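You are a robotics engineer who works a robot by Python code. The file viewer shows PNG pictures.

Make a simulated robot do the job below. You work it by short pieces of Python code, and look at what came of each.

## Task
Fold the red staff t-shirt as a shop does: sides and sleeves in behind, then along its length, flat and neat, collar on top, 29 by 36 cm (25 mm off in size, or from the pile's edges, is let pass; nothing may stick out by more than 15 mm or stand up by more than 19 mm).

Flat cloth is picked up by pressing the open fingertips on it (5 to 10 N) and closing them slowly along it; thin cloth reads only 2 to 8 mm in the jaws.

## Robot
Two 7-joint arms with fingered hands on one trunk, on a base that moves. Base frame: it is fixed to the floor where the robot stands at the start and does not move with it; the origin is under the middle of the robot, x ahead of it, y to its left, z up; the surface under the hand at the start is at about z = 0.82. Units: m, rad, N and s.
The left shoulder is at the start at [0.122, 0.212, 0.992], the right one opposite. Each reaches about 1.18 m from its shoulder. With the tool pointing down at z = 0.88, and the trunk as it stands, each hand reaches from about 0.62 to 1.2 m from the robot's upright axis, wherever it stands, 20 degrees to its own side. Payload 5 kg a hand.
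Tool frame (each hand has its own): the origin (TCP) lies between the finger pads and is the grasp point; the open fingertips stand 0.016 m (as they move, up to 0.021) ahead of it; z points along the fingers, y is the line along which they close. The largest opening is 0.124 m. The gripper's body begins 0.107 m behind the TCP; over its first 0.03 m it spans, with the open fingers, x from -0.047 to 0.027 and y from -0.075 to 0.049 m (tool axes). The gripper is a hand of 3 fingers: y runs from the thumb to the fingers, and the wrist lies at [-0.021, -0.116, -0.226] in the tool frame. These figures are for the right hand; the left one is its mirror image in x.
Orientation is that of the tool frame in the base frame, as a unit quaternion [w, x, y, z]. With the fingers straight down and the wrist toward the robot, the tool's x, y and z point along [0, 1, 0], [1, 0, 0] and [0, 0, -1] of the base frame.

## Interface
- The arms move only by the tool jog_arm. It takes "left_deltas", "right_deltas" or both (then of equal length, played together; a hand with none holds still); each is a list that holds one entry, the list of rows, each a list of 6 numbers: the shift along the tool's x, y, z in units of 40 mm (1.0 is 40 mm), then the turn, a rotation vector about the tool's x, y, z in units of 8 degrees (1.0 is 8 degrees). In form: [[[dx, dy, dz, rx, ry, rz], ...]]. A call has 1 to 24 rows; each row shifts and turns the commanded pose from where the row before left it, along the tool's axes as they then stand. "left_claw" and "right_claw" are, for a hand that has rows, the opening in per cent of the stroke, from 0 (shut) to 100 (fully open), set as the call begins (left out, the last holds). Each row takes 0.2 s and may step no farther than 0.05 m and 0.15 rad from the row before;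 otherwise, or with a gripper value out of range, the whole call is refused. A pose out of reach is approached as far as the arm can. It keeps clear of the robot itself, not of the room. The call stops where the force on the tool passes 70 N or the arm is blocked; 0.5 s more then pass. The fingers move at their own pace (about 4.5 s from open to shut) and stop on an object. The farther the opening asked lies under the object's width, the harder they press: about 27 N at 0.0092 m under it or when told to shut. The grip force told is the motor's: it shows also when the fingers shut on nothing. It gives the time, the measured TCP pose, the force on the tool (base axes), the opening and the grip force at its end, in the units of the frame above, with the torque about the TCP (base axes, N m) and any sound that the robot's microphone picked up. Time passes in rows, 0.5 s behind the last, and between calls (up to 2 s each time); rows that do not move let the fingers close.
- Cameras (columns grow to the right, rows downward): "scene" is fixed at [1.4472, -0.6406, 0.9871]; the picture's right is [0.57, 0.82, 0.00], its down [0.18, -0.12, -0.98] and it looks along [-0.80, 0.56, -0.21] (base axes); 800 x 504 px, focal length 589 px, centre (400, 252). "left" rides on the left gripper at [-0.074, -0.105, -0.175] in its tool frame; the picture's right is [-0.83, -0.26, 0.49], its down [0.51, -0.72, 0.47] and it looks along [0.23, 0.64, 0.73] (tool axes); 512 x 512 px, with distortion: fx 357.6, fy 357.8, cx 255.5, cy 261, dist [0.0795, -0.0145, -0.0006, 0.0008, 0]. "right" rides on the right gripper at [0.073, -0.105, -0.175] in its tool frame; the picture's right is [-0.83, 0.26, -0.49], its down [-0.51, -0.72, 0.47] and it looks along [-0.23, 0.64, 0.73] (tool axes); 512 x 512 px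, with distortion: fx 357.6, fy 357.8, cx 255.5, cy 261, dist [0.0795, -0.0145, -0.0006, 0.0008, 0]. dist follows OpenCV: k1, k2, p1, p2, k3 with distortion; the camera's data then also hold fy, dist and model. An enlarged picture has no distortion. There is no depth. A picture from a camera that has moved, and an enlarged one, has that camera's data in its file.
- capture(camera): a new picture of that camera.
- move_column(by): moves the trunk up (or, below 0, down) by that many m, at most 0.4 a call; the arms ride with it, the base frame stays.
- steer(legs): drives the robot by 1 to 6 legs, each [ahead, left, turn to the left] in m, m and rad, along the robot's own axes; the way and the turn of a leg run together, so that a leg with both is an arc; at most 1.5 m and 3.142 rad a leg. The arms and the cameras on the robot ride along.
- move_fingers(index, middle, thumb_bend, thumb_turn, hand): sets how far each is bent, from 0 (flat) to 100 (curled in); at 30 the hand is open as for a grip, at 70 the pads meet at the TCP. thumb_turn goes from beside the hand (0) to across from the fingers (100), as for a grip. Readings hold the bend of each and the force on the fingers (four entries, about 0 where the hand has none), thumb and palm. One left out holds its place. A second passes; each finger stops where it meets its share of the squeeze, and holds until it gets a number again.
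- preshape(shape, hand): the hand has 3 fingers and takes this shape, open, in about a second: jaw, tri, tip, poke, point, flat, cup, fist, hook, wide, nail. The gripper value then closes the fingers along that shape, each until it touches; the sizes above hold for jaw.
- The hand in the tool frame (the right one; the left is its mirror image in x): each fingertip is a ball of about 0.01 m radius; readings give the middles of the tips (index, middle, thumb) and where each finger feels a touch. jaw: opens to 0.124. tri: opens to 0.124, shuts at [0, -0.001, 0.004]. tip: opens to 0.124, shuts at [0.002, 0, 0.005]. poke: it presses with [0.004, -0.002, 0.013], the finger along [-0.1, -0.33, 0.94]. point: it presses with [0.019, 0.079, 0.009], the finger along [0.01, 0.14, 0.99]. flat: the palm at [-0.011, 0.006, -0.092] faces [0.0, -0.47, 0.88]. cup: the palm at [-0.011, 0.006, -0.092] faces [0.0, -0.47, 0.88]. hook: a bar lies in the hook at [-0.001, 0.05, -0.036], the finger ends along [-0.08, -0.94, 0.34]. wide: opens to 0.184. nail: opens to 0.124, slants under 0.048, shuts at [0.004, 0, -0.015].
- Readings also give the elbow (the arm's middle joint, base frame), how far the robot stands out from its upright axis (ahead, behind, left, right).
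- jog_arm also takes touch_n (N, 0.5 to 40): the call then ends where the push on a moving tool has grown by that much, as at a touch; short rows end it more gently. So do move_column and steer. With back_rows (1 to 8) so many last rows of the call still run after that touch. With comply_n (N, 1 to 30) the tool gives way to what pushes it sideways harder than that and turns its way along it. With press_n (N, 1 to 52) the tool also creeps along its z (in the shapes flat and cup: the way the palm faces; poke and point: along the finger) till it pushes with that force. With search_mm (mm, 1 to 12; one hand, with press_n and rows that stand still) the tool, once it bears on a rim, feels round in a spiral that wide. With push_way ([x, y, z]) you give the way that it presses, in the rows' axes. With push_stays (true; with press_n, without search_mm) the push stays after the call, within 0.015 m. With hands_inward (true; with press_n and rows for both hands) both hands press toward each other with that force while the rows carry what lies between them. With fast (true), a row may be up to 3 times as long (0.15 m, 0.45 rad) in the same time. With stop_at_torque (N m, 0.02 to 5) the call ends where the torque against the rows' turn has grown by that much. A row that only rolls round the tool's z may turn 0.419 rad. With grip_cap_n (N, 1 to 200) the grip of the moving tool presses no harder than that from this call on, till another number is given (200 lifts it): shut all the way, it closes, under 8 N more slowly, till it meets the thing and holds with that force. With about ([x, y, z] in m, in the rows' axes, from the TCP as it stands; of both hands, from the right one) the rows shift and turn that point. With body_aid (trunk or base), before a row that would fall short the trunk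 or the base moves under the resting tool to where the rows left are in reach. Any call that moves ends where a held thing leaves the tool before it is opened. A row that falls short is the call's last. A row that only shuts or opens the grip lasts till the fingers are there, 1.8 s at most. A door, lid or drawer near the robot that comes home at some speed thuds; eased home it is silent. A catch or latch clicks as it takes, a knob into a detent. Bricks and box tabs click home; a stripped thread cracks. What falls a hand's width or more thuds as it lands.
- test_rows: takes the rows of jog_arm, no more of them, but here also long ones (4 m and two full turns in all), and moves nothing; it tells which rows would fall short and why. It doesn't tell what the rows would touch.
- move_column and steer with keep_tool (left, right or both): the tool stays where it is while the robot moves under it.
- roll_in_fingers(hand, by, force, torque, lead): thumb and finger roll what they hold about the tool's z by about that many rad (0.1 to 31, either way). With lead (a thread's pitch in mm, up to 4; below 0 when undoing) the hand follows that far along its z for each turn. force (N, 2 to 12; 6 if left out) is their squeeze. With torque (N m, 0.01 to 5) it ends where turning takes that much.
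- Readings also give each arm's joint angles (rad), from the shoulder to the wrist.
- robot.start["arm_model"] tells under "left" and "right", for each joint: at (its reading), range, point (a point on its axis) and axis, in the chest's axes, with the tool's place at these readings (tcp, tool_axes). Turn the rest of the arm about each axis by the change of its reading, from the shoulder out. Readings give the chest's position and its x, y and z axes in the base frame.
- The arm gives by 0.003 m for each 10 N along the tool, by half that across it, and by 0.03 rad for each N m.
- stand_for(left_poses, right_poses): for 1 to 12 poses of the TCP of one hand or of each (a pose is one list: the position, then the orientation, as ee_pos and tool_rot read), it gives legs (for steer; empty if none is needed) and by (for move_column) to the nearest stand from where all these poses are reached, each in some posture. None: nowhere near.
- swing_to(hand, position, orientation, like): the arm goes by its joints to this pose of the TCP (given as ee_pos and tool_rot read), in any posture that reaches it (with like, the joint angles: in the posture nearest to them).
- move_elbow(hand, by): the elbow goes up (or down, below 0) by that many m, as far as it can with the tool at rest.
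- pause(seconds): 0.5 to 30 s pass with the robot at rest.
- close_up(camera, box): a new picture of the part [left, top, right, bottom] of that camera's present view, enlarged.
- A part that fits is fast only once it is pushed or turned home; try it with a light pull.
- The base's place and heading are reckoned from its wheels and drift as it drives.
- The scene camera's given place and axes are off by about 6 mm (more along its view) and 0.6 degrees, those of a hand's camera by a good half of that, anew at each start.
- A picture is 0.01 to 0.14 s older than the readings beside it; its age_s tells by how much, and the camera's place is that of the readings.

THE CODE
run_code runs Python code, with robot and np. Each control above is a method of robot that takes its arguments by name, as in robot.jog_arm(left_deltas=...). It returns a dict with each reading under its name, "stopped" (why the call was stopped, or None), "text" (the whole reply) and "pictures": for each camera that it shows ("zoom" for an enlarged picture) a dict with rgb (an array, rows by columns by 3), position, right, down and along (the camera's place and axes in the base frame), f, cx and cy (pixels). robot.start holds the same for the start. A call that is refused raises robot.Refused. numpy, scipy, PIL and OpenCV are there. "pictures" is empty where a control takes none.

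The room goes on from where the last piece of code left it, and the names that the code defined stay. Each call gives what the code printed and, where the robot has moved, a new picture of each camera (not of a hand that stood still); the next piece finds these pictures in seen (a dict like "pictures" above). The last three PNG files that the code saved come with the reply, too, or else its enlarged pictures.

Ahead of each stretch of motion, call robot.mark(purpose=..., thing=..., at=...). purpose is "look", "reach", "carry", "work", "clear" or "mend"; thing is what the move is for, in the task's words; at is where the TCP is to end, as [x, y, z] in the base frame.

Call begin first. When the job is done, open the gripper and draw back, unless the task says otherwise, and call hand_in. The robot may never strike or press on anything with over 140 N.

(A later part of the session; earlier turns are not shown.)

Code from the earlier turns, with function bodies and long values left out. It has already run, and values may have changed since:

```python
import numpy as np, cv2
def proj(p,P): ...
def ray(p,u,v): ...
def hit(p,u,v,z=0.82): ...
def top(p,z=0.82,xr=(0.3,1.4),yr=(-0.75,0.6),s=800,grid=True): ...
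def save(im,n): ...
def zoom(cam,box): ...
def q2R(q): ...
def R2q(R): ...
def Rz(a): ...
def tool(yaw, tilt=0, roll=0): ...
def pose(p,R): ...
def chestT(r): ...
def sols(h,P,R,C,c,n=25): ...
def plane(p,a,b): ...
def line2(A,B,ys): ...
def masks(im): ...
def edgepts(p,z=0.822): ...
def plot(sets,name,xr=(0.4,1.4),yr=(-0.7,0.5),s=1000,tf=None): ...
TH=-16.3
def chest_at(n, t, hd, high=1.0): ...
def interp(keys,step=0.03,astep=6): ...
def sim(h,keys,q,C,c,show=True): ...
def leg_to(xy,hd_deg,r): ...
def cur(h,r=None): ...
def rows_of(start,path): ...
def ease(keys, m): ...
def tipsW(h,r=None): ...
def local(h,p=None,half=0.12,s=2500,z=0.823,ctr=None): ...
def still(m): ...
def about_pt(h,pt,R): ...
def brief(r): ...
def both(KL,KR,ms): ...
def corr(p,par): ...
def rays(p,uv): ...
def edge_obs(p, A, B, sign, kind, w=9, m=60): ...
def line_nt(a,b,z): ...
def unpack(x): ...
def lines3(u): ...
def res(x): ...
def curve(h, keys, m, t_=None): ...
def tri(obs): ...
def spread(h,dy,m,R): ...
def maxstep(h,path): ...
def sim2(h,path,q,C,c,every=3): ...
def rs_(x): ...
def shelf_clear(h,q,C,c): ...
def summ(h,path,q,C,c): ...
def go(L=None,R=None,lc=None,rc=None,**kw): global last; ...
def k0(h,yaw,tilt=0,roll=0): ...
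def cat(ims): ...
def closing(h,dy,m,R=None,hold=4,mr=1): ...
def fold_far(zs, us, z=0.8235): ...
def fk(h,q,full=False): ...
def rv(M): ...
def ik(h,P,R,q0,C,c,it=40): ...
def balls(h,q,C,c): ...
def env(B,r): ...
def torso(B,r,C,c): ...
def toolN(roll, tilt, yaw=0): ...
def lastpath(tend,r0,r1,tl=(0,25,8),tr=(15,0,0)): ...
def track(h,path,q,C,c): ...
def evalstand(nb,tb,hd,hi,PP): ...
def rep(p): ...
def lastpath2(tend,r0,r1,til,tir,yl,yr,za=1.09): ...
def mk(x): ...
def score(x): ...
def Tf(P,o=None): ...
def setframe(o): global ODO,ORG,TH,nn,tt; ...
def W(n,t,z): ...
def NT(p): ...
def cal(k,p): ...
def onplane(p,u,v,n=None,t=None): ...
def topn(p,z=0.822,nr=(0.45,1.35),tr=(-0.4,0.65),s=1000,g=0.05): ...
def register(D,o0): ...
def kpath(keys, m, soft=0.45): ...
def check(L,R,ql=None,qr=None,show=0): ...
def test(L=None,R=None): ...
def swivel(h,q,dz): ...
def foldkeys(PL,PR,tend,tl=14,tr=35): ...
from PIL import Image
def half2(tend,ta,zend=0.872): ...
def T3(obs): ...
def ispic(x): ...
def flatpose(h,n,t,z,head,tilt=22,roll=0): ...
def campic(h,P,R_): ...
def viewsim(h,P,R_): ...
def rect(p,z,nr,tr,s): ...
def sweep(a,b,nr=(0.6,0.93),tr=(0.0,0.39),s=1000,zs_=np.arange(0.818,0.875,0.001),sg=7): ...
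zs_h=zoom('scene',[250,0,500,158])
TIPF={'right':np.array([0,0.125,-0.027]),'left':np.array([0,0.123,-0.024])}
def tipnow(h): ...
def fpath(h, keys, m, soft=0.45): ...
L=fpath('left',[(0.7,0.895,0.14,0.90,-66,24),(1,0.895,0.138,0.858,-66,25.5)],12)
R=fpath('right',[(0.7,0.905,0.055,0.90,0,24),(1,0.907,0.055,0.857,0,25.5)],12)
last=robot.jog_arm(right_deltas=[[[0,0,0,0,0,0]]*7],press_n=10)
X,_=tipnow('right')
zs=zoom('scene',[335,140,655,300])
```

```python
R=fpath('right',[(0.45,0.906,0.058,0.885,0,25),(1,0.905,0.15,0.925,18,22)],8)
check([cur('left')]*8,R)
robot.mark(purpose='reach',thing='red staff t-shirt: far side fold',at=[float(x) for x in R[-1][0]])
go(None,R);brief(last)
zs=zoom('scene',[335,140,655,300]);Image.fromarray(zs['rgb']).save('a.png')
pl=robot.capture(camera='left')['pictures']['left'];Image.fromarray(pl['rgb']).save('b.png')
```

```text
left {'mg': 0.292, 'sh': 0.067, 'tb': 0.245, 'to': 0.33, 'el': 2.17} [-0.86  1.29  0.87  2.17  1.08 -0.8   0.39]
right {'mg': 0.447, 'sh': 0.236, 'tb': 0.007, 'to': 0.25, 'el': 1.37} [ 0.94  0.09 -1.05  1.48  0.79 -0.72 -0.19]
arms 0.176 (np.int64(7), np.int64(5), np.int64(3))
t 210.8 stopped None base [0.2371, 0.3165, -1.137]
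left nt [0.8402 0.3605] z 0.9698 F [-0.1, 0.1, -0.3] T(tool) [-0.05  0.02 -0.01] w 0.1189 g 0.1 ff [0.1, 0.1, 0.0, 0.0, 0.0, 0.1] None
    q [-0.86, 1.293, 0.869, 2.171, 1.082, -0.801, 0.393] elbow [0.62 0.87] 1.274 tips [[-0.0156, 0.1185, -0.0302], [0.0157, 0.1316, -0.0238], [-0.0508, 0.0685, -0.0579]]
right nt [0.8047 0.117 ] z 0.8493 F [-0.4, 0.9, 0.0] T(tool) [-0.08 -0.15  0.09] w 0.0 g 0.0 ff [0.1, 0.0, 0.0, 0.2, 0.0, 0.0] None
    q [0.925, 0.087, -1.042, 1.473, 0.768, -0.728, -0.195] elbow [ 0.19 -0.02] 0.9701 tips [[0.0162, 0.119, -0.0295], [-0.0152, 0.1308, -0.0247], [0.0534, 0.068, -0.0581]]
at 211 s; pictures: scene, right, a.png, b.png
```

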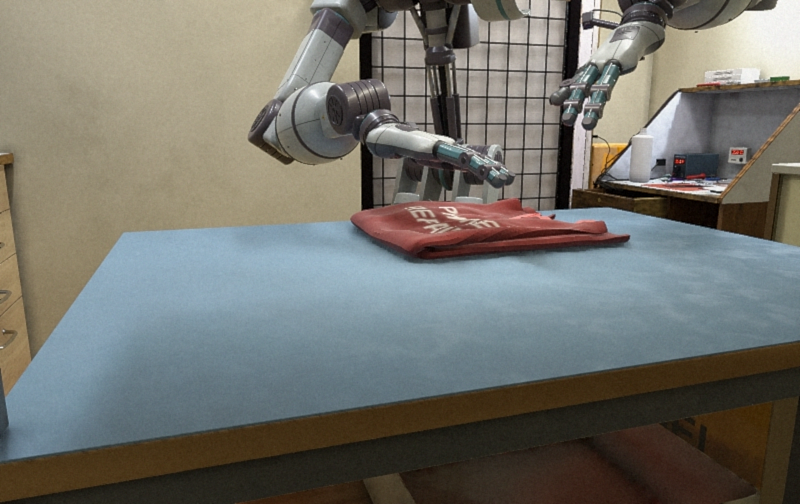

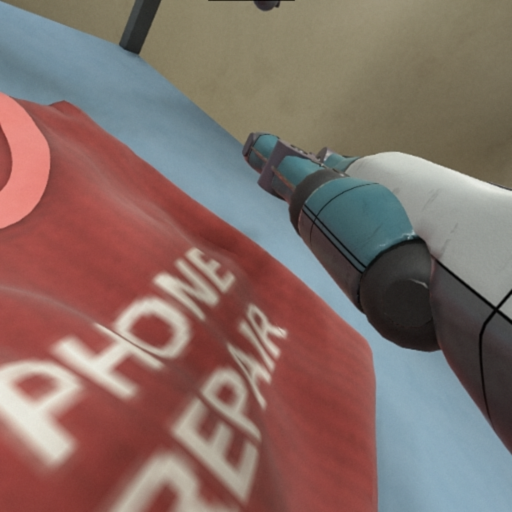

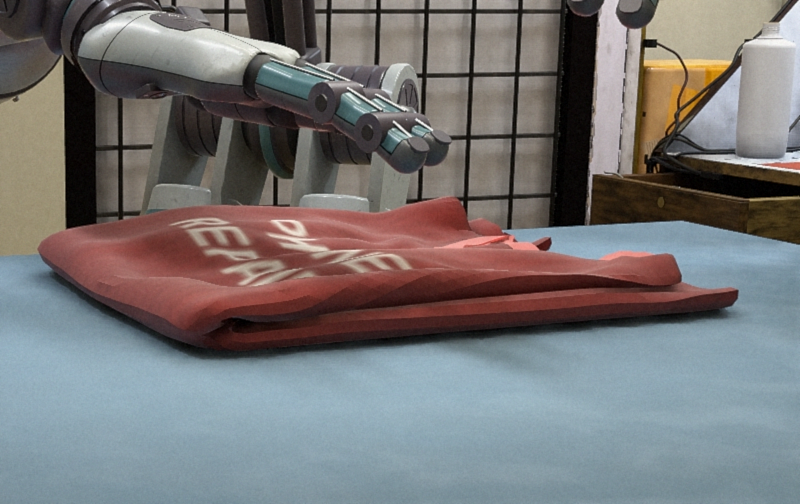

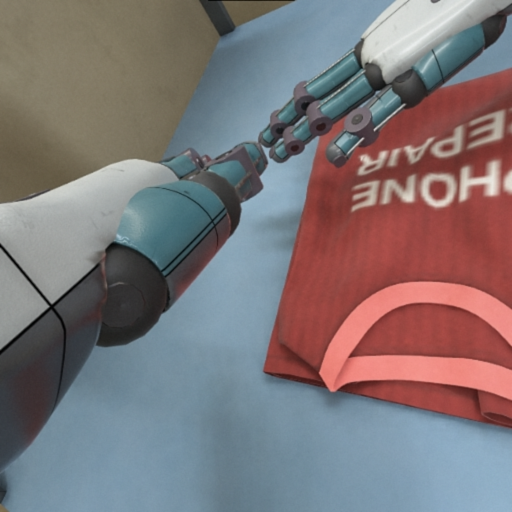

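```python
R=fpath('right',[(0.6,0.905,0.152,0.885,18,24.5),(1,0.905,0.152,0.848,18,25.5)],9)
for hl in (-50,-55):
    L=fpath('left',[(0.65,0.905,0.25,0.89,hl,23),(1,0.905,0.25,0.852,hl,25.5)],9)
    print(maxstep('left',L));qq=check(L,R,show=2);test(L,R)
C,c=chestT(last)
for nm,pz in [('B',(0.725,0.135,0.84,35)),('C',(0.69,0.235,0.84,50)),('D',(0.675,0.335,0.84,50)),('C2',(0.67,0.21,0.84,65))]:
    Rr=fpath('right',[(1,*pz,25.5)],16);T=track('right',Rr,np.array(last['right_joint angles']),C,c)
    print(nm,None if T is None else ({k:round(float(T[k]),3) for k in ('mg','sh','tb','to','el')},T['qs'][-1].round(2),NT(T['B'][-1][1]).round(2),T['B'][-1][1][2].round(2)));test(None,Rr)
```

```text
(np.float64(0.03057015521481513), np.float64(0.08664464146906974))
left {'mg': 0.292, 'sh': 0.079, 'tb': 0.016, 'to': 0.33, 'el': 1.95} [-0.35  0.89  0.12  1.95  0.05 -0.28  0.84]
    [-0.86  1.29  0.81  2.17  0.98 -0.72  0.46] [0.62 0.87] 1.27
    [-0.76  1.26  0.55  2.15  0.59 -0.52  0.74] [0.61 0.87] 1.25
    [-0.49  1.08  0.23  2.07  0.2  -0.41  0.89] [0.56 0.87] 1.16
    [-0.39  0.94  0.15  2.    0.09 -0.32  0.86] [0.52 0.86] 1.1
    [-0.35  0.89  0.12  1.95  0.05 -0.28  0.84] [0.51 0.85] 1.08
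right {'mg': 0.482, 'sh': 0.242, 'tb': 0.009, 'to': 0.299, 'el': 1.318} [ 0.88  0.08 -1.1   1.32  0.9  -0.5  -0.38]
    [ 0.92  0.09 -1.04  1.47  0.77 -0.71 -0.2 ] [ 0.19 -0.02] 0.97
    [ 0.91  0.09 -1.05  1.44  0.79 -0.67 -0.24] [ 0.19 -0.01] 0.97
    [ 0.9   0.09 -1.06  1.4   0.83 -0.61 -0.28] [ 0.18 -0.01] 0.96
    [ 0.89  0.08 -1.08  1.36  0.87 -0.55 -0.33] [ 0.18 -0.  ] 0.96
    [ 0.88  0.08 -1.1   1.32  0.9  -0.5  -0.38] [ 0.18 -0.  ] 0.96
arms 0.148 (np.int64(8), np.int64(5), np.int64(5))
every row is in reach
(np.float64(0.030375765553053293), np.float64(0.08476263627194419))
left {'mg': 0.29, 'sh': 0.077, 'tb': 0.016, 'to': 0.331, 'el': 1.906} [-0.37  0.96  0.12  1.91  0.22 -0.17  0.7 ]
    [-0.86  1.29  0.81  2.17  1.   -0.71  0.44] [0.62 0.87] 1.27
    [-0.78  1.27  0.57  2.13  0.68 -0.48  0.64] [0.61 0.87] 1.25
    [-0.52  1.12  0.26  2.03  0.34 -0.31  0.76] [0.57 0.87] 1.17
    [-0.41  1.    0.16  1.95  0.25 -0.22  0.72] [0.54 0.86] 1.12
    [-0.37  0.96  0.12  1.91  0.22 -0.17  0.7 ] [0.53 0.86] 1.1
right {'mg': 0.482, 'sh': 0.242, 'tb': 0.009, 'to': 0.299, 'el': 1.318} [ 0.88  0.08 -1.1   1.32  0.9  -0.5  -0.38]
    [ 0.92  0.09 -1.04  1.47  0.77 -0.71 -0.2 ] [ 0.19 -0.02] 0.97
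    [ 0.91  0.09 -1.05  1.44  0.79 -0.67 -0.24] [ 0.19 -0.01] 0.97
    [ 0.9   0.09 -1.06  1.4   0.83 -0.61 -0.28] [ 0.18 -0.01] 0.96
    [ 0.89  0.08 -1.08  1.36  0.87 -0.55 -0.33] [ 0.18 -0.  ] 0.96
    [ 0.88  0.08 -1.1   1.32  0.9  -0.5  -0.38] [ 0.18 -0.  ] 0.96
arms 0.154 (np.int64(8), np.int64(5), np.int64(5))
every row is in reach
B ({'mg': 0.503, 'sh': 0.245, 'tb': 0.001, 'to': 0.319, 'el': 1.481}, array([ 0.85,  0.4 , -1.11,  1.56,  1.49, -0.64, -0.94]), array([ 0.05, -0.08]), np.float64(0.97))
every row is in reach
C ({'mg': 0.504, 'sh': 0.245, 'tb': 0.001, 'to': 0.319, 'el': 1.483}, array([ 0.86,  0.35, -1.16,  1.56,  1.59, -0.79, -1.11]), array([ 0.07, -0.07]), np.float64(0.96))
every row is in reach
D ({'mg': 0.502, 'sh': 0.246, 'tb': 0.002, 'to': 0.31, 'el': 1.488}, array([ 0.83,  0.32, -1.28,  1.69,  1.38, -0.68, -0.89]), array([ 0.08, -0.05]), np.float64(0.95))
every row is in reach
C2 ({'mg': 0.508, 'sh': 0.245, 'tb': 0.001, 'to': 0.322, 'el': 1.353}, array([ 0.93,  0.27, -1.11,  1.35,  1.78, -1.1 , -1.41]), array([ 0.12, -0.07]), np.float64(0.98))
every row is in reach
at 211 s; pictures: scene
```

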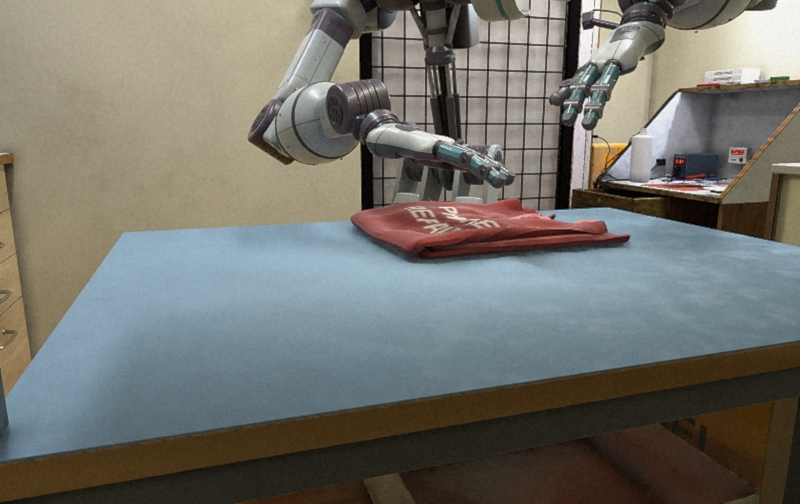

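```python
L=fpath('left',[(0.65,0.903,0.25,0.89,-52,23),(1,0.903,0.25,0.852,-52,25.5)],9)
robot.mark(purpose='work',thing='red staff t-shirt: press the far side fold flat',at=[float(x) for x in R[-1][0]])
go(L,R)
Z=[[[0,0,0,0,0,0]]*6]
last=robot.jog_arm(left_deltas=Z,right_deltas=Z,press_n=8);brief(last)
for h in ('left','right'): X,_=tipnow(h);print(h,NT(X),X[2])
zs=zoom('scene',[335,140,655,300]);Image.fromarray(zs['rgb']).save('a.png')
```

```text
t 214.9 stopped None base [0.2371, 0.3165, -1.137]
left nt [0.8401 0.3284] z 0.7598 F [-0.1, 0.2, 2.2] T(tool) [-0.19 -0.03 -0.08] w 0.0 g 0.0 ff [0.0, 0.0, 0.0, 0.1, 0.0, 0.0] None
    q [-0.33, 0.846, 0.124, 1.897, 0.283, -0.215, 0.557] elbow [0.5  0.85] 1.061 tips [[-0.0151, 0.1195, -0.0334], [0.0157, 0.1316, -0.0238], [-0.0524, 0.069, -0.0576]]
right nt [0.8082 0.1208] z 0.7601 F [-0.7, 1.7, 4.5] T(tool) [-0.24 -0.07  0.09] w 0.0 g 0.0 ff [0.0, 0.0, 0.1, 0.0, 0.0, 0.0] None
    q [0.881, 0.079, -1.107, 1.293, 0.935, -0.476, -0.408] elbow [ 0.18 -0.  ] 0.9569 tips [[0.0159, 0.1199, -0.031], [-0.0152, 0.1308, -0.0247], [0.0513, 0.0691, -0.0583]]
left [0.90183846 0.24943055] 0.8350469187275973
right [0.90395402 0.15202346] 0.8388686890552539
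at 215 s; pictures: scene, right, left, a.png
```

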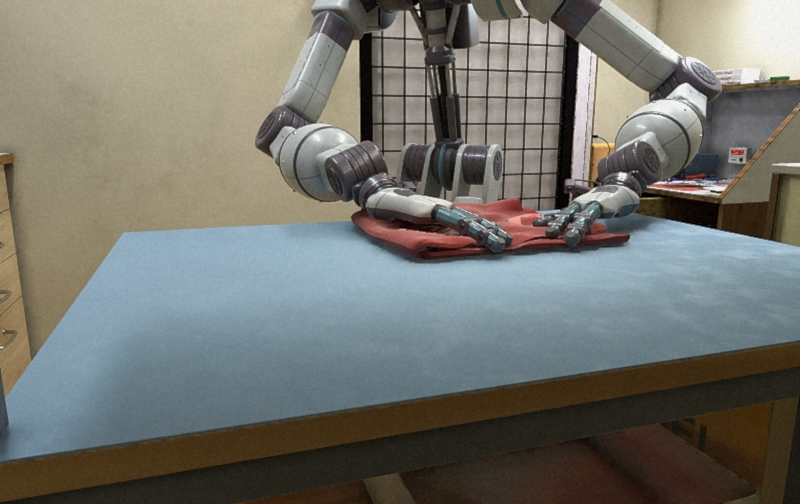

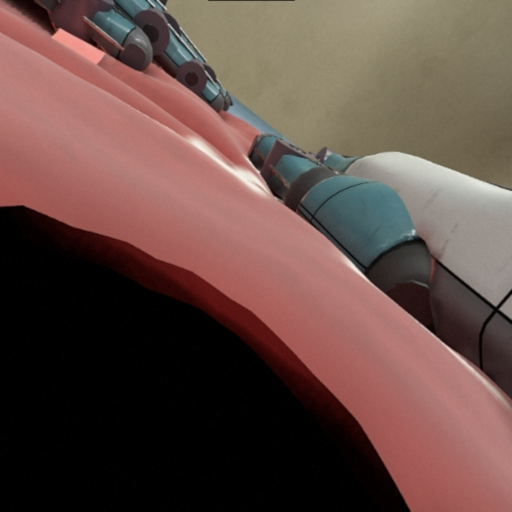

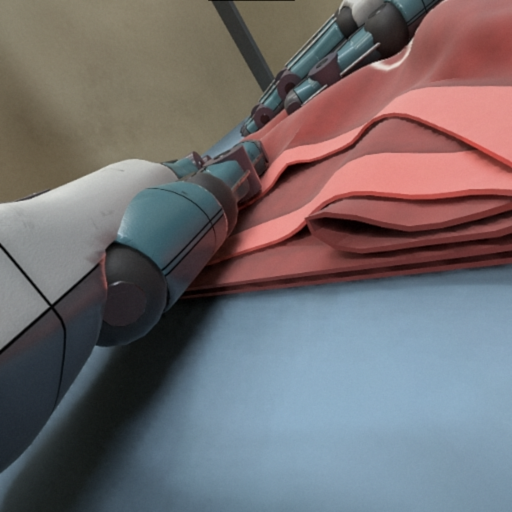

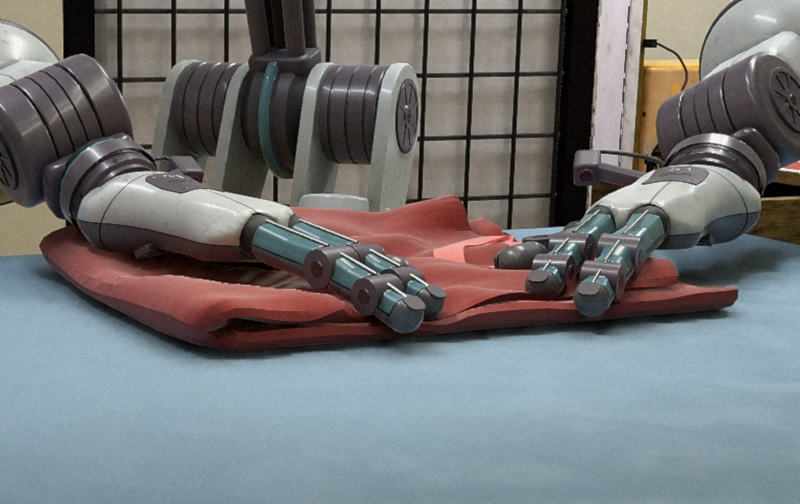

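```python
R=fpath('right',[(0.2,0.90,0.152,0.878,18,25),(0.5,0.81,0.152,0.905,29,24),(0.8,0.713,0.15,0.885,40,25),(1,0.71,0.15,0.848,40,25.5)],16,soft=0.3)
for hl in (-80,-70):
    L=fpath('left',[(0.2,0.90,0.25,0.878,-52,25),(0.5,0.78,0.255,0.91,(hl-52)/2,24),(0.8,0.662,0.258,0.885,hl,25),(1,0.66,0.258,0.85,hl,25.5)],16,soft=0.3)
    print(maxstep('left',L),maxstep('right',R));qq=check(L,R,show=3);test(L,R)
    d=[]
    for (a,Ra),(b,Rb) in zip(L,R):
        A_=a+np.array(last['left_fingertips'])@Ra.T;B_=b+np.array(last['right_fingertips'])@Rb.T;d.append(np.linalg.norm(A_[:,None]-B_[None],axis=2).min())
    print('tips apart',min(d))
```

```text
(np.float64(0.03311694956703203), np.float64(0.05857004795616405)) (np.float64(0.027541083094567362), np.float64(0.04609166547394217))
left {'mg': 0.303, 'sh': 0.231, 'tb': 0.011, 'to': 0.312, 'el': 1.925} [-0.73  1.07  0.12  2.11  0.27  0.1   0.45]
    [-0.35  0.86  0.14  1.92  0.29 -0.24  0.56] [0.5  0.85] 1.07
    [-0.41  0.92  0.2   1.99  0.33 -0.28  0.59] [0.51 0.86] 1.1
    [-0.65  1.02  0.31  2.12  0.37 -0.18  0.57] [0.52 0.9 ] 1.17
    [-0.82  1.04  0.32  2.2   0.33 -0.05  0.51] [0.51 0.92] 1.2
    [-0.83  1.09  0.23  2.17  0.29  0.07  0.47] [0.53 0.91] 1.21
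    [-0.73  1.07  0.12  2.11  0.27  0.1   0.45] [0.53 0.9 ] 1.19
right {'mg': 0.484, 'sh': 0.281, 'tb': 0.009, 'to': 0.299, 'el': 1.32} [ 0.87  0.41 -1.12  1.56  1.57 -0.7  -1.03]
    [ 0.88  0.08 -1.1   1.32  0.91 -0.5  -0.38] [ 0.18 -0.  ] 0.96
    [ 0.9   0.1  -1.08  1.4   0.88 -0.58 -0.33] [ 0.18 -0.01] 0.96
    [ 0.94  0.24 -1.12  1.54  1.1  -0.63 -0.46] [ 0.14 -0.06] 0.98
    [ 0.93  0.38 -1.13  1.64  1.35 -0.67 -0.7 ] [ 0.08 -0.09] 0.99
    [ 0.9   0.43 -1.13  1.62  1.53 -0.72 -0.93] [ 0.05 -0.1 ] 0.99
    [ 0.87  0.41 -1.12  1.56  1.57 -0.7  -1.03] [ 0.05 -0.09] 0.98
arms 0.150 (np.int64(0), np.int64(5), np.int64(5))
every row is in reach
tips apart 0.081097585290669
(np.float64(0.03491313750021303), np.float64(0.03778761093773365)) (np.float64(0.027541083094567362), np.float64(0.04609166547394217))
left {'mg': 0.232, 'sh': 0.236, 'tb': 0.011, 'to': 0.289, 'el': 1.925} [-0.71  0.84  0.14  2.19  0.2  -0.07  0.44]
    [-0.35  0.86  0.14  1.92  0.29 -0.24  0.56] [0.5  0.85] 1.07
    [-0.4   0.91  0.2   2.    0.33 -0.29  0.59] [0.51 0.86] 1.09
    [-0.61  0.93  0.3   2.16  0.33 -0.26  0.57] [0.49 0.9 ] 1.14
    [-0.74  0.87  0.28  2.27  0.26 -0.2   0.5 ] [0.45 0.92] 1.15
    [-0.76  0.87  0.21  2.25  0.22 -0.11  0.46] [0.44 0.92] 1.15
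    [-0.71  0.84  0.14  2.19  0.2  -0.07  0.44] [0.43 0.92] 1.13
right {'mg': 0.484, 'sh': 0.281, 'tb': 0.009, 'to': 0.299, 'el': 1.32} [ 0.87  0.41 -1.12  1.56  1.57 -0.7  -1.03]
    [ 0.88  0.08 -1.1   1.32  0.91 -0.5  -0.38] [ 0.18 -0.  ] 0.96
    [ 0.9   0.1  -1.08  1.4   0.88 -0.58 -0.33] [ 0.18 -0.01] 0.96
    [ 0.94  0.24 -1.12  1.54  1.1  -0.63 -0.46] [ 0.14 -0.06] 0.98
    [ 0.93  0.38 -1.13  1.64  1.35 -0.67 -0.7 ] [ 0.08 -0.09] 0.99
    [ 0.9   0.43 -1.13  1.62  1.53 -0.72 -0.93] [ 0.05 -0.1 ] 0.99
    [ 0.87  0.41 -1.12  1.56  1.57 -0.7  -1.03] [ 0.05 -0.09] 0.98
arms 0.150 (np.int64(0), np.int64(5), np.int64(5))
every row is in reach
tips apart 0.081097585290669
at 215 s; pictures: scene
```

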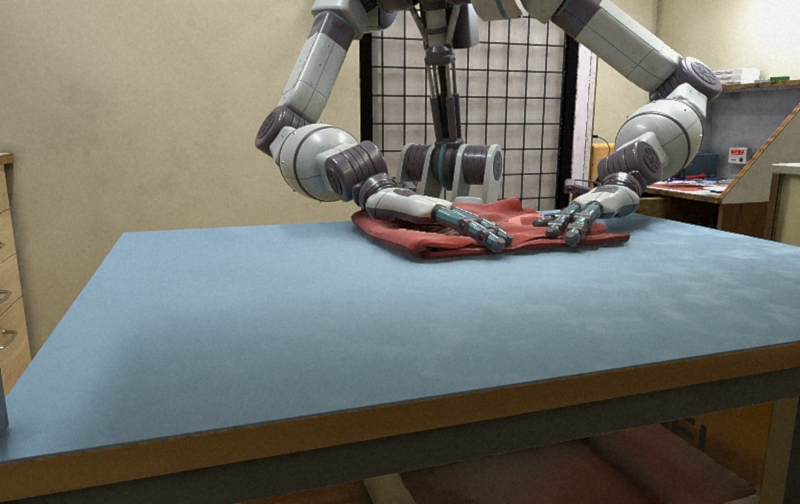

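```python
R=fpath('right',[(0.2,0.901,0.152,0.882,18,25),(0.5,0.81,0.152,0.912,29,24),(0.8,0.712,0.15,0.889,40,25),(1,0.71,0.15,0.846,40,25.5)],16,soft=0.3)
L=fpath('left',[(0.2,0.90,0.25,0.882,-52,25),(0.5,0.78,0.252,0.914,-63,24),(0.8,0.668,0.255,0.889,-74,25),(1,0.666,0.255,0.845,-74,25.5)],16,soft=0.3)
check(L,R)
if test(L,R):
    robot.mark(purpose='work',thing='red staff t-shirt: press the near side fold and shoulder flat',at=[float(x) for x in R[-1][0]])
    go(L,R)
    last=robot.jog_arm(left_deltas=Z,right_deltas=Z,press_n=8);brief(last)
    for h in ('left','right'): X,_=tipnow(h);print(h,NT(X),X[2])
    zs=zoom('scene',[335,140,655,300]);Image.fromarray(zs['rgb']).save('a.png')
```

```text
left {'mg': 0.258, 'sh': 0.231, 'tb': 0.009, 'to': 0.298, 'el': 1.927} [-0.69  0.94  0.12  2.14  0.24 -0.    0.44]
right {'mg': 0.484, 'sh': 0.276, 'tb': 0.007, 'to': 0.299, 'el': 1.322} [ 0.86  0.41 -1.12  1.56  1.57 -0.71 -1.03]
arms 0.149 (np.int64(0), np.int64(5), np.int64(5))
every row is in reach
t 220.8 stopped None base [0.2371, 0.3165, -1.137]
left nt [0.6385 0.353 ] z 0.7576 F [-0.3, -1.4, 4.0] T(tool) [-0.25 -0.   -0.01] w 0.1189 g 0.1 ff [0.0, 0.1, 0.0, 0.1, 0.0, 0.0] None
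    q [-0.67, 0.927, 0.094, 2.11, 0.241, 0.017, 0.419] elbow [0.48 0.91] 1.1442 tips [[-0.0159, 0.1187, -0.0324], [0.0151, 0.1309, -0.0255], [-0.0514, 0.0688, -0.0585]]
right nt [0.6326 0.084 ] z 0.7604 F [-1.4, 1.8, 5.2] T(tool) [-0.49 -0.17 -0.02] w 0.0 g 0.0 ff [0.0, 0.1, 0.1, 0.0, 0.0, 0.0] None
    q [0.848, 0.396, -1.098, 1.538, 1.587, -0.719, -1.07] elbow [ 0.05 -0.08] 0.9679 tips [[0.0156, 0.1202, -0.0317], [-0.0156, 0.1317, -0.0245], [0.0513, 0.0691, -0.0583]]
left [0.66623006 0.25639342] 0.8324855997039734
right [0.70956871 0.14875725] 0.839343401846887
at 221 s; pictures: scene, right, left, a.png
```

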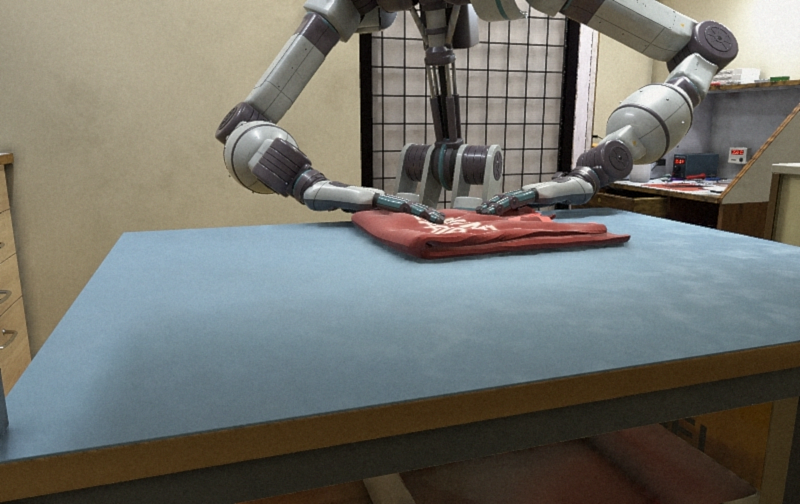

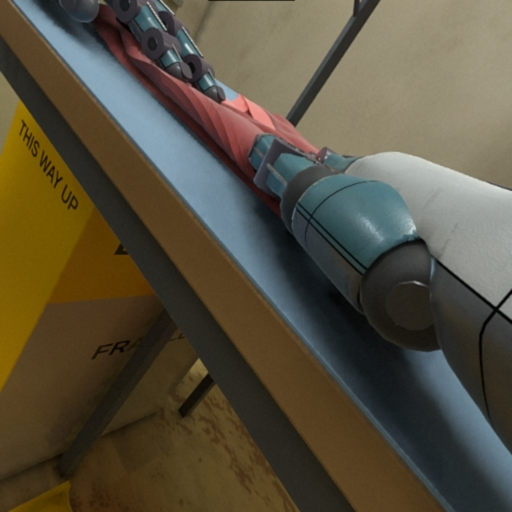

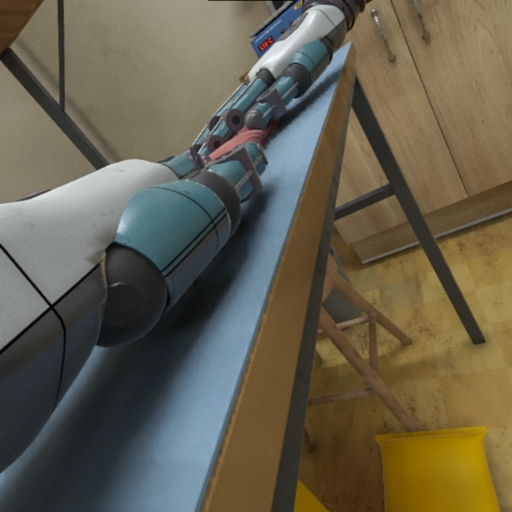

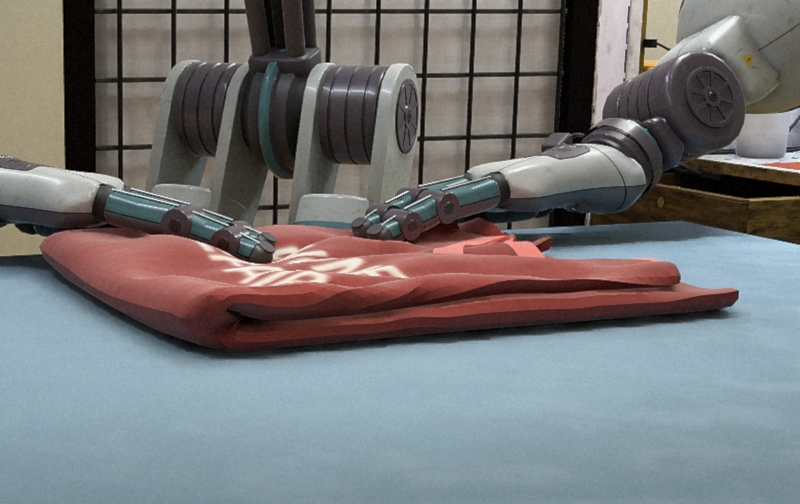

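```python
cl=[(W(0.78,0.42,1.05),tool(TH-58,-5)),(W(0.74,0.43,1.05),tool(TH-50,-5)),(W(0.76,0.40,1.06),tool(TH-62,-12))]
cr=[(W(0.62,0.03,1.05),tool(TH+20,-5)),(W(0.58,0.07,1.05),tool(TH+10,-5)),(W(0.62,0.05,1.06),tool(TH+25,-12))]
save(np.vstack([np.hstack([viewsim('left',*a) for a in cl]),np.hstack([viewsim('right',*a) for a in cr])]),'a.png')
PL,RL=cur('left');PR,RR=cur('right');up=np.array([0,0,0.05])
for a,b in zip(cl,cr):
    L=kpath([(0,PL,RL),(0.25,PL+up,RL),(1,*a)],14);R=kpath([(0,PR,RR),(0.25,PR+up,RR),(1,*b)],14);check(L,R);test(L,R)
```

```text
left {'mg': 0.0, 'sh': 0.093, 'tb': 0.004, 'to': 0.262, 'el': 2.128} [-1.14  1.15  1.31  2.33  1.32 -0.99  0.24]
right {'mg': 0.606, 'sh': 0.24, 'tb': 0.007, 'to': 0.336, 'el': 1.555} [ 1.36  0.39 -1.13  1.9   1.13 -1.37  0.13]
arms 0.205 (np.int64(4), np.int64(5), np.int64(5))
every row is in reach
left {'mg': 0.0, 'sh': 0.129, 'tb': 0.004, 'to': 0.246, 'el': 2.128} [-1.15  1.09  1.31  2.45  1.19 -1.03  0.46]
right {'mg': 0.432, 'sh': 0.279, 'tb': 0.007, 'to': 0.293, 'el': 1.555} [ 1.28  0.39 -1.1   2.08  0.97 -1.49  0.41]
arms 0.205 (np.int64(4), np.int64(5), np.int64(5))
every row is in reach
left {'mg': 0.0, 'sh': 0.107, 'tb': 0.004, 'to': 0.26, 'el': 2.128} [-1.11  1.26  1.33  2.33  1.38 -1.14  0.25]
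right {'mg': 0.534, 'sh': 0.228, 'tb': 0.006, 'to': 0.34, 'el': 1.555} [ 1.44  0.32 -1.18  1.85  1.21 -1.47  0.1 ]
arms 0.201 (np.int64(5), np.int64(5), np.int64(5))
every row is in reach
at 221 s; pictures: scene, a.png
```

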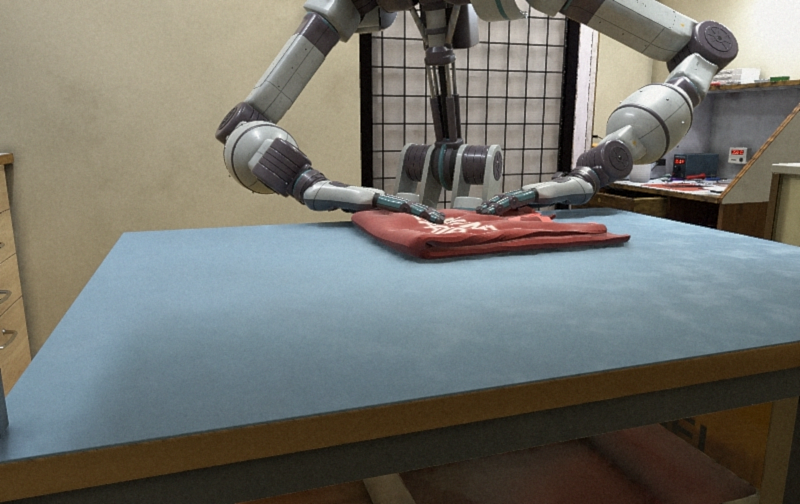

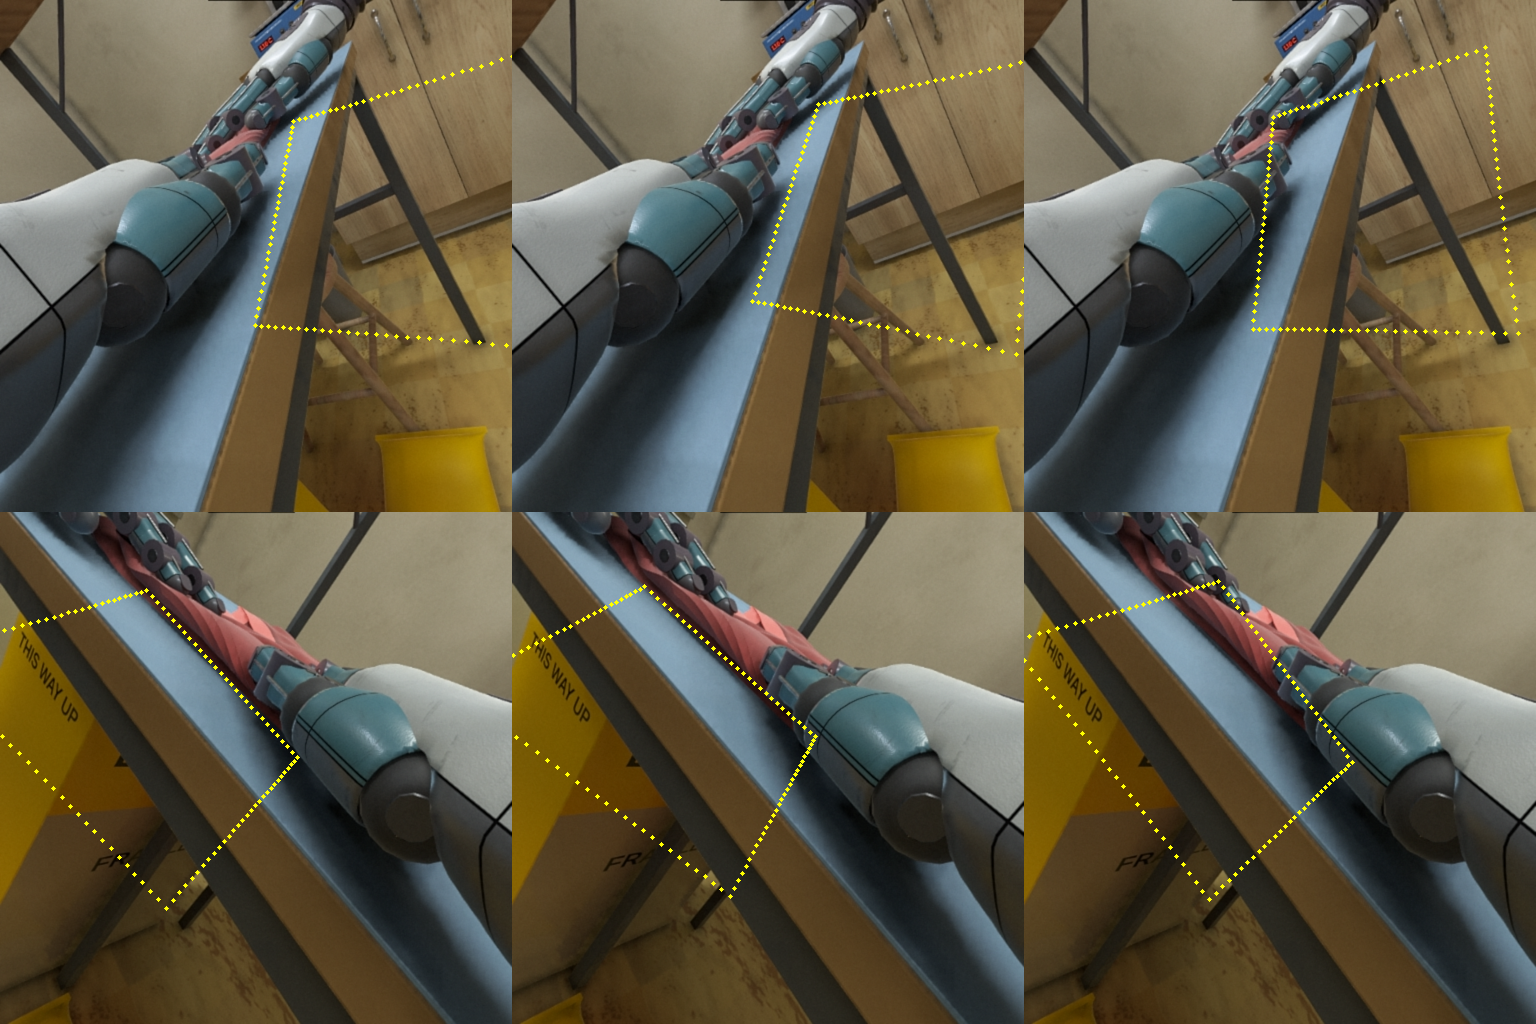

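```python
a=(W(0.76,0.39,1.05),tool(TH-62,-10));b=(W(0.60,0.07,1.05),tool(TH+25,-9))
L=kpath([(0,PL,RL),(0.25,PL+up,RL),(1,*a)],15);R=kpath([(0,PR,RR),(0.25,PR+up,RR),(1,*b)],15)
print(maxstep('left',L),maxstep('right',R));check(L,R)
print('tip z',[round((P+Rm@TIPF['left'])[2],3) for P,Rm in L])
if test(L,R):
    robot.mark(purpose='clear',thing='red staff t-shirt: hands off',at=[float(x) for x in R[-1][0]])
    go(L,R);brief(last)
    zs=zoom('scene',[335,140,655,300]);Image.fromarray(zs['rgb']).save('a.png')
```

```text
(np.float64(0.03071583332865091), np.float64(0.07129211558919857)) (np.float64(0.02599972510489448), np.float64(0.07213362100560061))
left {'mg': 0.0, 'sh': 0.111, 'tb': 0.003, 'to': 0.261, 'el': 2.127} [-1.12  1.26  1.3   2.34  1.34 -1.08  0.27]
right {'mg': 0.564, 'sh': 0.254, 'tb': 0.006, 'to': 0.321, 'el': 1.554} [ 1.38  0.36 -1.17  1.95  1.16 -1.44  0.14]
arms 0.199 (np.int64(6), np.int64(5), np.int64(5))
tip z [np.float64(0.84), np.float64(0.85), np.float64(0.862), np.float64(0.877), np.float64(0.89), np.float64(0.904), np.float64(0.918), np.float64(0.935), np.float64(0.952), np.float64(0.97), np.float64(0.988), np.float64(1.007), np.float64(1.024), np.float64(1.039), np.float64(1.052)]
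every row is in reach
t 224.5 stopped None base [0.2371, 0.3165, -1.137]
left nt [0.7608 0.3883] z 1.0479 F [0.1, 0.4, -0.5] T(tool) [-0.05 -0.03  0.01] w 0.1189 g 0.0 ff [0.1, 0.1, 0.1, 0.1, 0.1, 0.0] None
    q [-0.761, 1.216, 1.025, 2.334, 1.312, -1.21, 0.236] elbow [0.6  0.88] 1.253 tips [[-0.0166, 0.1178, -0.031], [0.0149, 0.1277, -0.0195], [-0.0514, 0.0688, -0.0585]]
right nt [0.6029 0.0731] z 1.0477 F [-0.1, 1.7, 0.0] T(tool) [ 0.   -0.26  0.14] w 0.1189 g 0.1 ff [0.0, 0.0, 0.0, 0.0, 0.0, 0.0] None
    q [1.37, 0.34, -1.157, 1.944, 1.147, -1.464, 0.14] elbow [ 0.18 -0.18] 1.1418 tips [[0.0167, 0.1173, -0.0297], [-0.0146, 0.1312, -0.0238], [0.0513, 0.0691, -0.0583]]
at 224 s; pictures: scene, right, left, a.png
```

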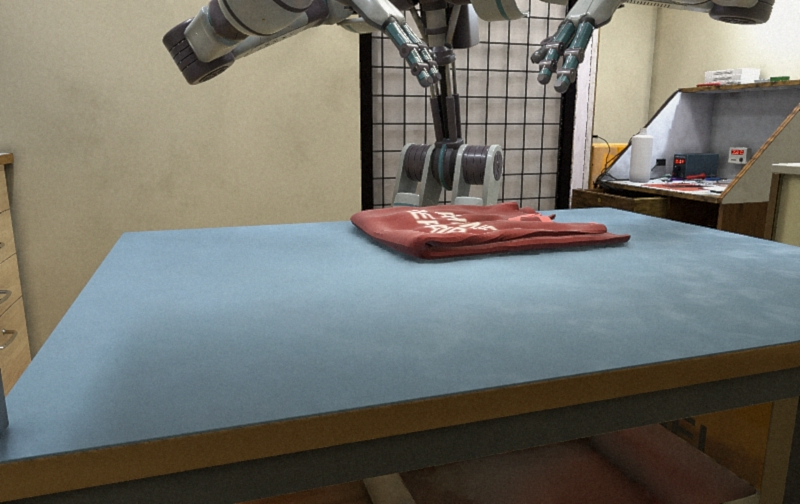

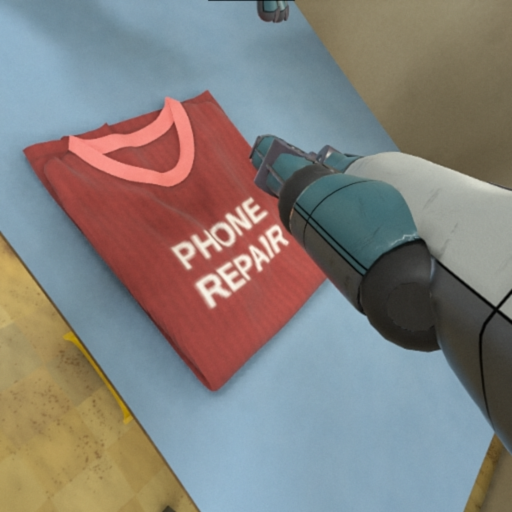

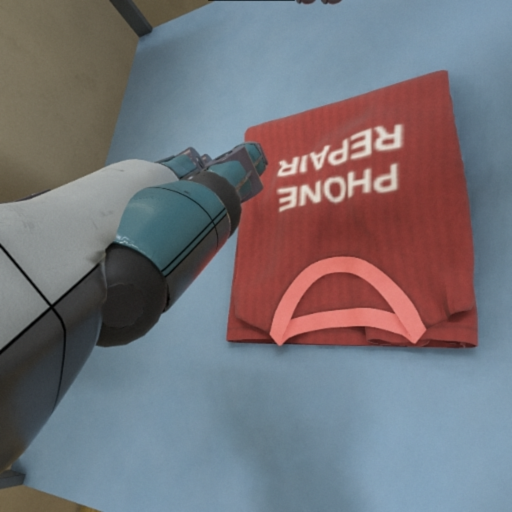

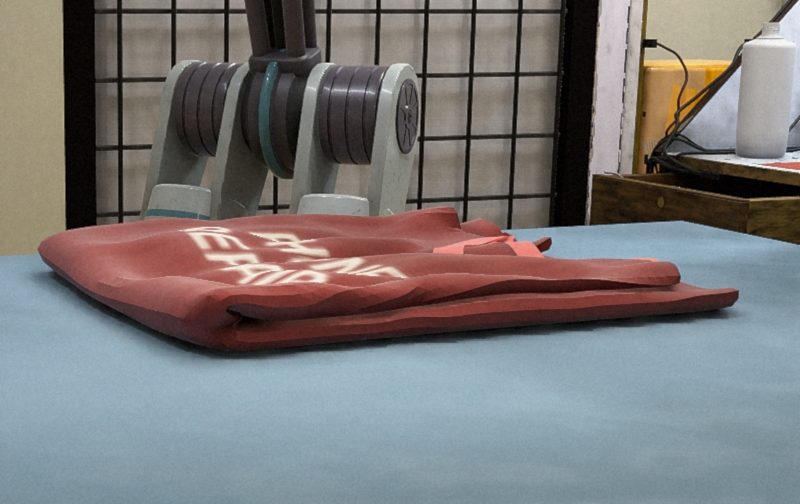

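```python
Se=dict(seen)
zl=zoom('left',[205,55,505,355]);zr=zoom('right',[15,80,335,400])
Zl=cal('left',zl);Zr=cal('right',zr);Zs=cal('scene',zs)
Image.fromarray(np.hstack([zl['rgb'],zr['rgb']])).save('a.png')
save(np.hstack([topn(Zr,z=0.838,nr=(0.57,0.95),tr=(-0.02,0.40),s=1600),topn(Zl,z=0.838,nr=(0.57,0.95),tr=(-0.02,0.40),s=1600)]),'b.png')
Hm,Cm=sweep(Zr,Zl)
print('      '+' '.join('%4d'%round((0.39-j/1000)*1000) for j in range(20,385,20)))
for i in range(20,325,15): print('%.3f'%(0.93-i/1000),' '.join(('%4d'%round((Hm[i,j]-0.82)*1000) if Cm[i,j]>0.65 else '   .') for j in range(20,385,20)))
for (u,v) in [(70,228),(130,224),(190,221),(250,215),(320,214),(380,215),(420,210),(450,208)]: print('near',[onplane(Zs,u,v,n=n_)[1:] for n_ in (0.64,0.68)])
for (u,v) in [(180,280),(215,285),(250,286),(320,284),(400,281),(450,273),(500,273),(600,270),(660,263)]: print('far',[onplane(Zs,u,v,n=n_)[1:] for n_ in (0.89,0.9)])
```

```text
370  350  330  310  290  270  250  230  210  190  170  150  130  110   90   70   50   30   10
0.910    .    7    7    5    4    5    .    .    .    .    .    .    .    .    .    .    .    .    .
0.895    .    .    .    .    .    .    .    .    .    .    .    .    .    .    .    .    .    .    .
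0.880    2    .    .    .    .    .    .    .    .    .    .    .    .    .    .    .    .    .    .
0.865    .   18   18    .    .   11   12   11    .    .    .    .    .    .    .    .    .    .    .
0.850    .    .    9    .    .    .    .    .    .   15   16   18    .    .   10    .    .   13    .
0.835    .   15    9    .   22    .    .    .    .   17   17   18   19    .   11    .    .   12    .
0.820    .   13    .   30   26   19    .    .   20   18   12   15   16    8   10   13   15   11    .
0.805    .    9    5   42   22   17    .    .    .   17   12   12   14   11   10    .   11   10    .
0.790    .    5    4   20    9   10    8    .    .   17   13   12   13   13   13    .    8    8    .
0.775    .    5    4    4    6    6    5    .    .   11   12   14   14   15   14    .    .    8    .
0.760    .    5    4    4    6    5    5    .    .    9    9   12   15   15    .    .    .    7    .
0.745    .    .    .    .    .    .    6    .    .    .    .    .    .    .    .    .    .    7    .
0.730    .    .   14   12   12   11    .    .    .    .   19   18   23   26   27    .    .    8    2
0.715    .    .    .   10    8   10    .    .    .   17   17   18   24   25   28    .   14    9    .
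0.700    .    9    8    6    7    8    .   10    .   18   18    .   27   26   26    .    .   11    .
0.685    .    .    5    6    6    .    .    .    .   18   15    .   26   23   24    .    .   12    .
0.670    .    .    5    5    .    .    .    .    .   15   15   12   21   18    .    .   13   12    .
0.655    .    .    .    .    .    .    9    .    .   16    .    .   17    .    .    .    .   12    .
0.640    .    .    .    .    .    .    .    .    .    .    .    .    .    .    .    .    .    .    .
0.625    .    .    .    .    .    .   -2   -2    .    .    .   -2   -2   -2    .    .    .    .    .
0.610    .    .    .    .    .   -2   -2   -2    .    .    .   -2   -2   -2    .    .    .    .    .
near [array([0.0383, 0.8483]), array([0.0273, 0.8543])]
near [array([0.0798, 0.8491]), array([0.0669, 0.8551])]
near [array([0.1223, 0.8492]), array([0.1077, 0.8552])]
near [array([0.1661, 0.8514]), array([0.1495, 0.8572])]
near [array([0.2187, 0.8498]), array([0.1999, 0.8557])]
near [array([0.2654, 0.847 ]), array([0.2445, 0.8531])]
near [array([0.2971, 0.8493]), array([0.2749, 0.8552])]
near [array([0.3213, 0.8497]), array([0.298 , 0.8556])]
far [array([0.0255, 0.8572]), array([0.0219, 0.8591])]
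far [array([0.0441, 0.8535]), array([0.0402, 0.8555])]
far [array([0.0631, 0.8519]), array([0.0589, 0.8539])]
far [array([0.102 , 0.8506]), array([0.0972, 0.8526])]
far [array([0.148 , 0.8495]), array([0.1426, 0.8515])]
far [array([0.1776, 0.8521]), array([0.1718, 0.854 ])]
far [array([0.2081, 0.8503]), array([0.2018, 0.8523])]
far [array([0.2714, 0.8484]), array([0.2642, 0.8505])]
far [array([0.3108, 0.8502]), array([0.303 , 0.8522])]
at 224 s; pictures: a.png, b.png
```

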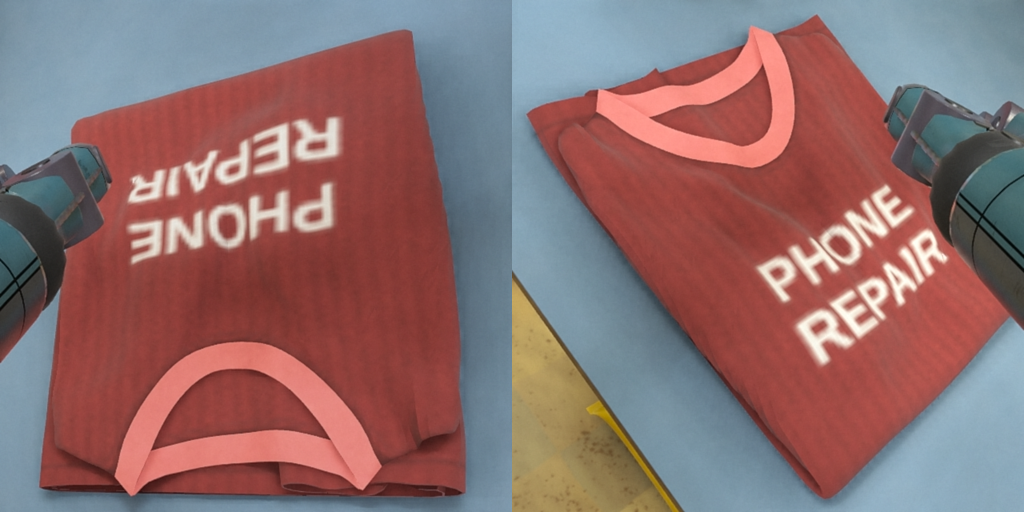

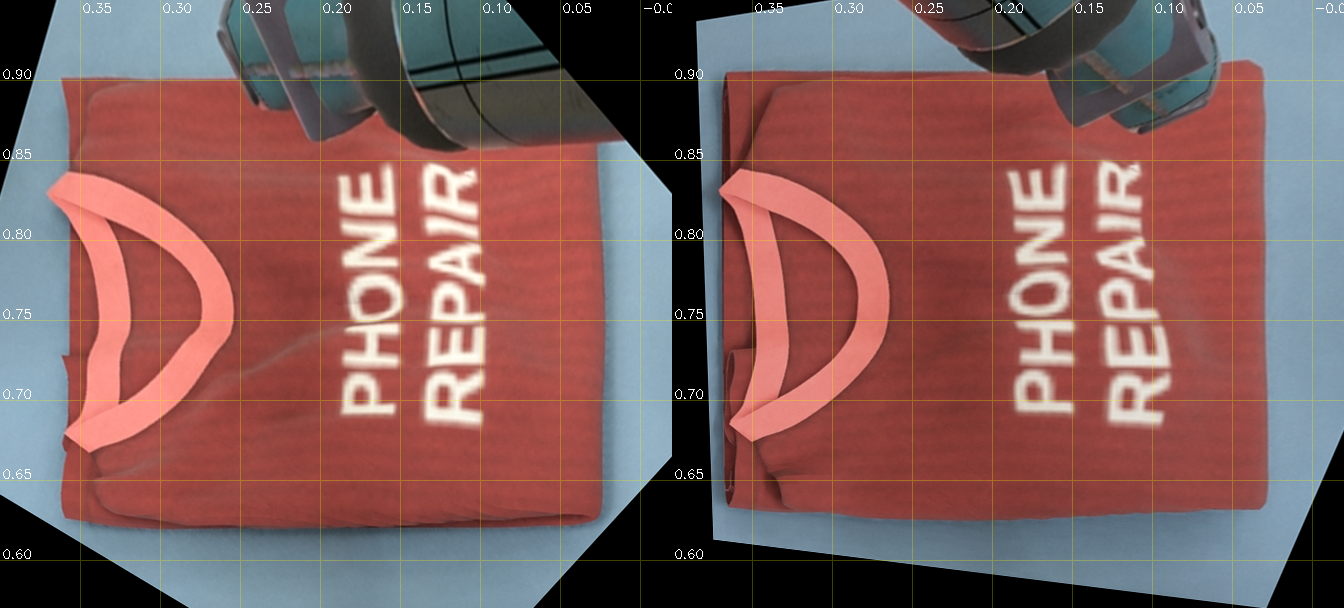

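```python
z1=zoom('scene',[345,190,495,284]);z2=zoom('scene',[485,185,640,282])
Z1=cal('scene',z1);Z2=cal('scene',z2)
def ruler(zp,Zc,pts):
    im=zp['rgb'].copy()
    for n_,t_ in pts:
        for hh in range(0,41,10):
            uv=proj(Zc,W(n_,t_,0.82+hh/1000));cv2.line(im,(int(uv[0])-6,int(uv[1])),(int(uv[0])+6,int(uv[1])),(255,255,0),1);cv2.putText(im,str(hh),(int(uv[0])+8,int(uv[1])+4),0,0.4,(255,255,0),1)
    return im
Image.fromarray(ruler(z1,Z1,[(0.9,0.045),(0.9,0.09),(0.9,0.14),(0.635,0.03),(0.66,0.1),(0.66,0.17),(0.76,0.023)])).save('a.png')
Image.fromarray(ruler(z2,Z2,[(0.9,0.19),(0.9,0.26),(0.89,0.325),(0.9,0.36),(0.65,0.32),(0.82,0.3)])).save('b.png')
z3=zoom('left',[220,240,490,360]);Image.fromarray(z3['rgb']).save('c.png')
```

```text
at 224 s; pictures: a.png, b.png, c.png
```

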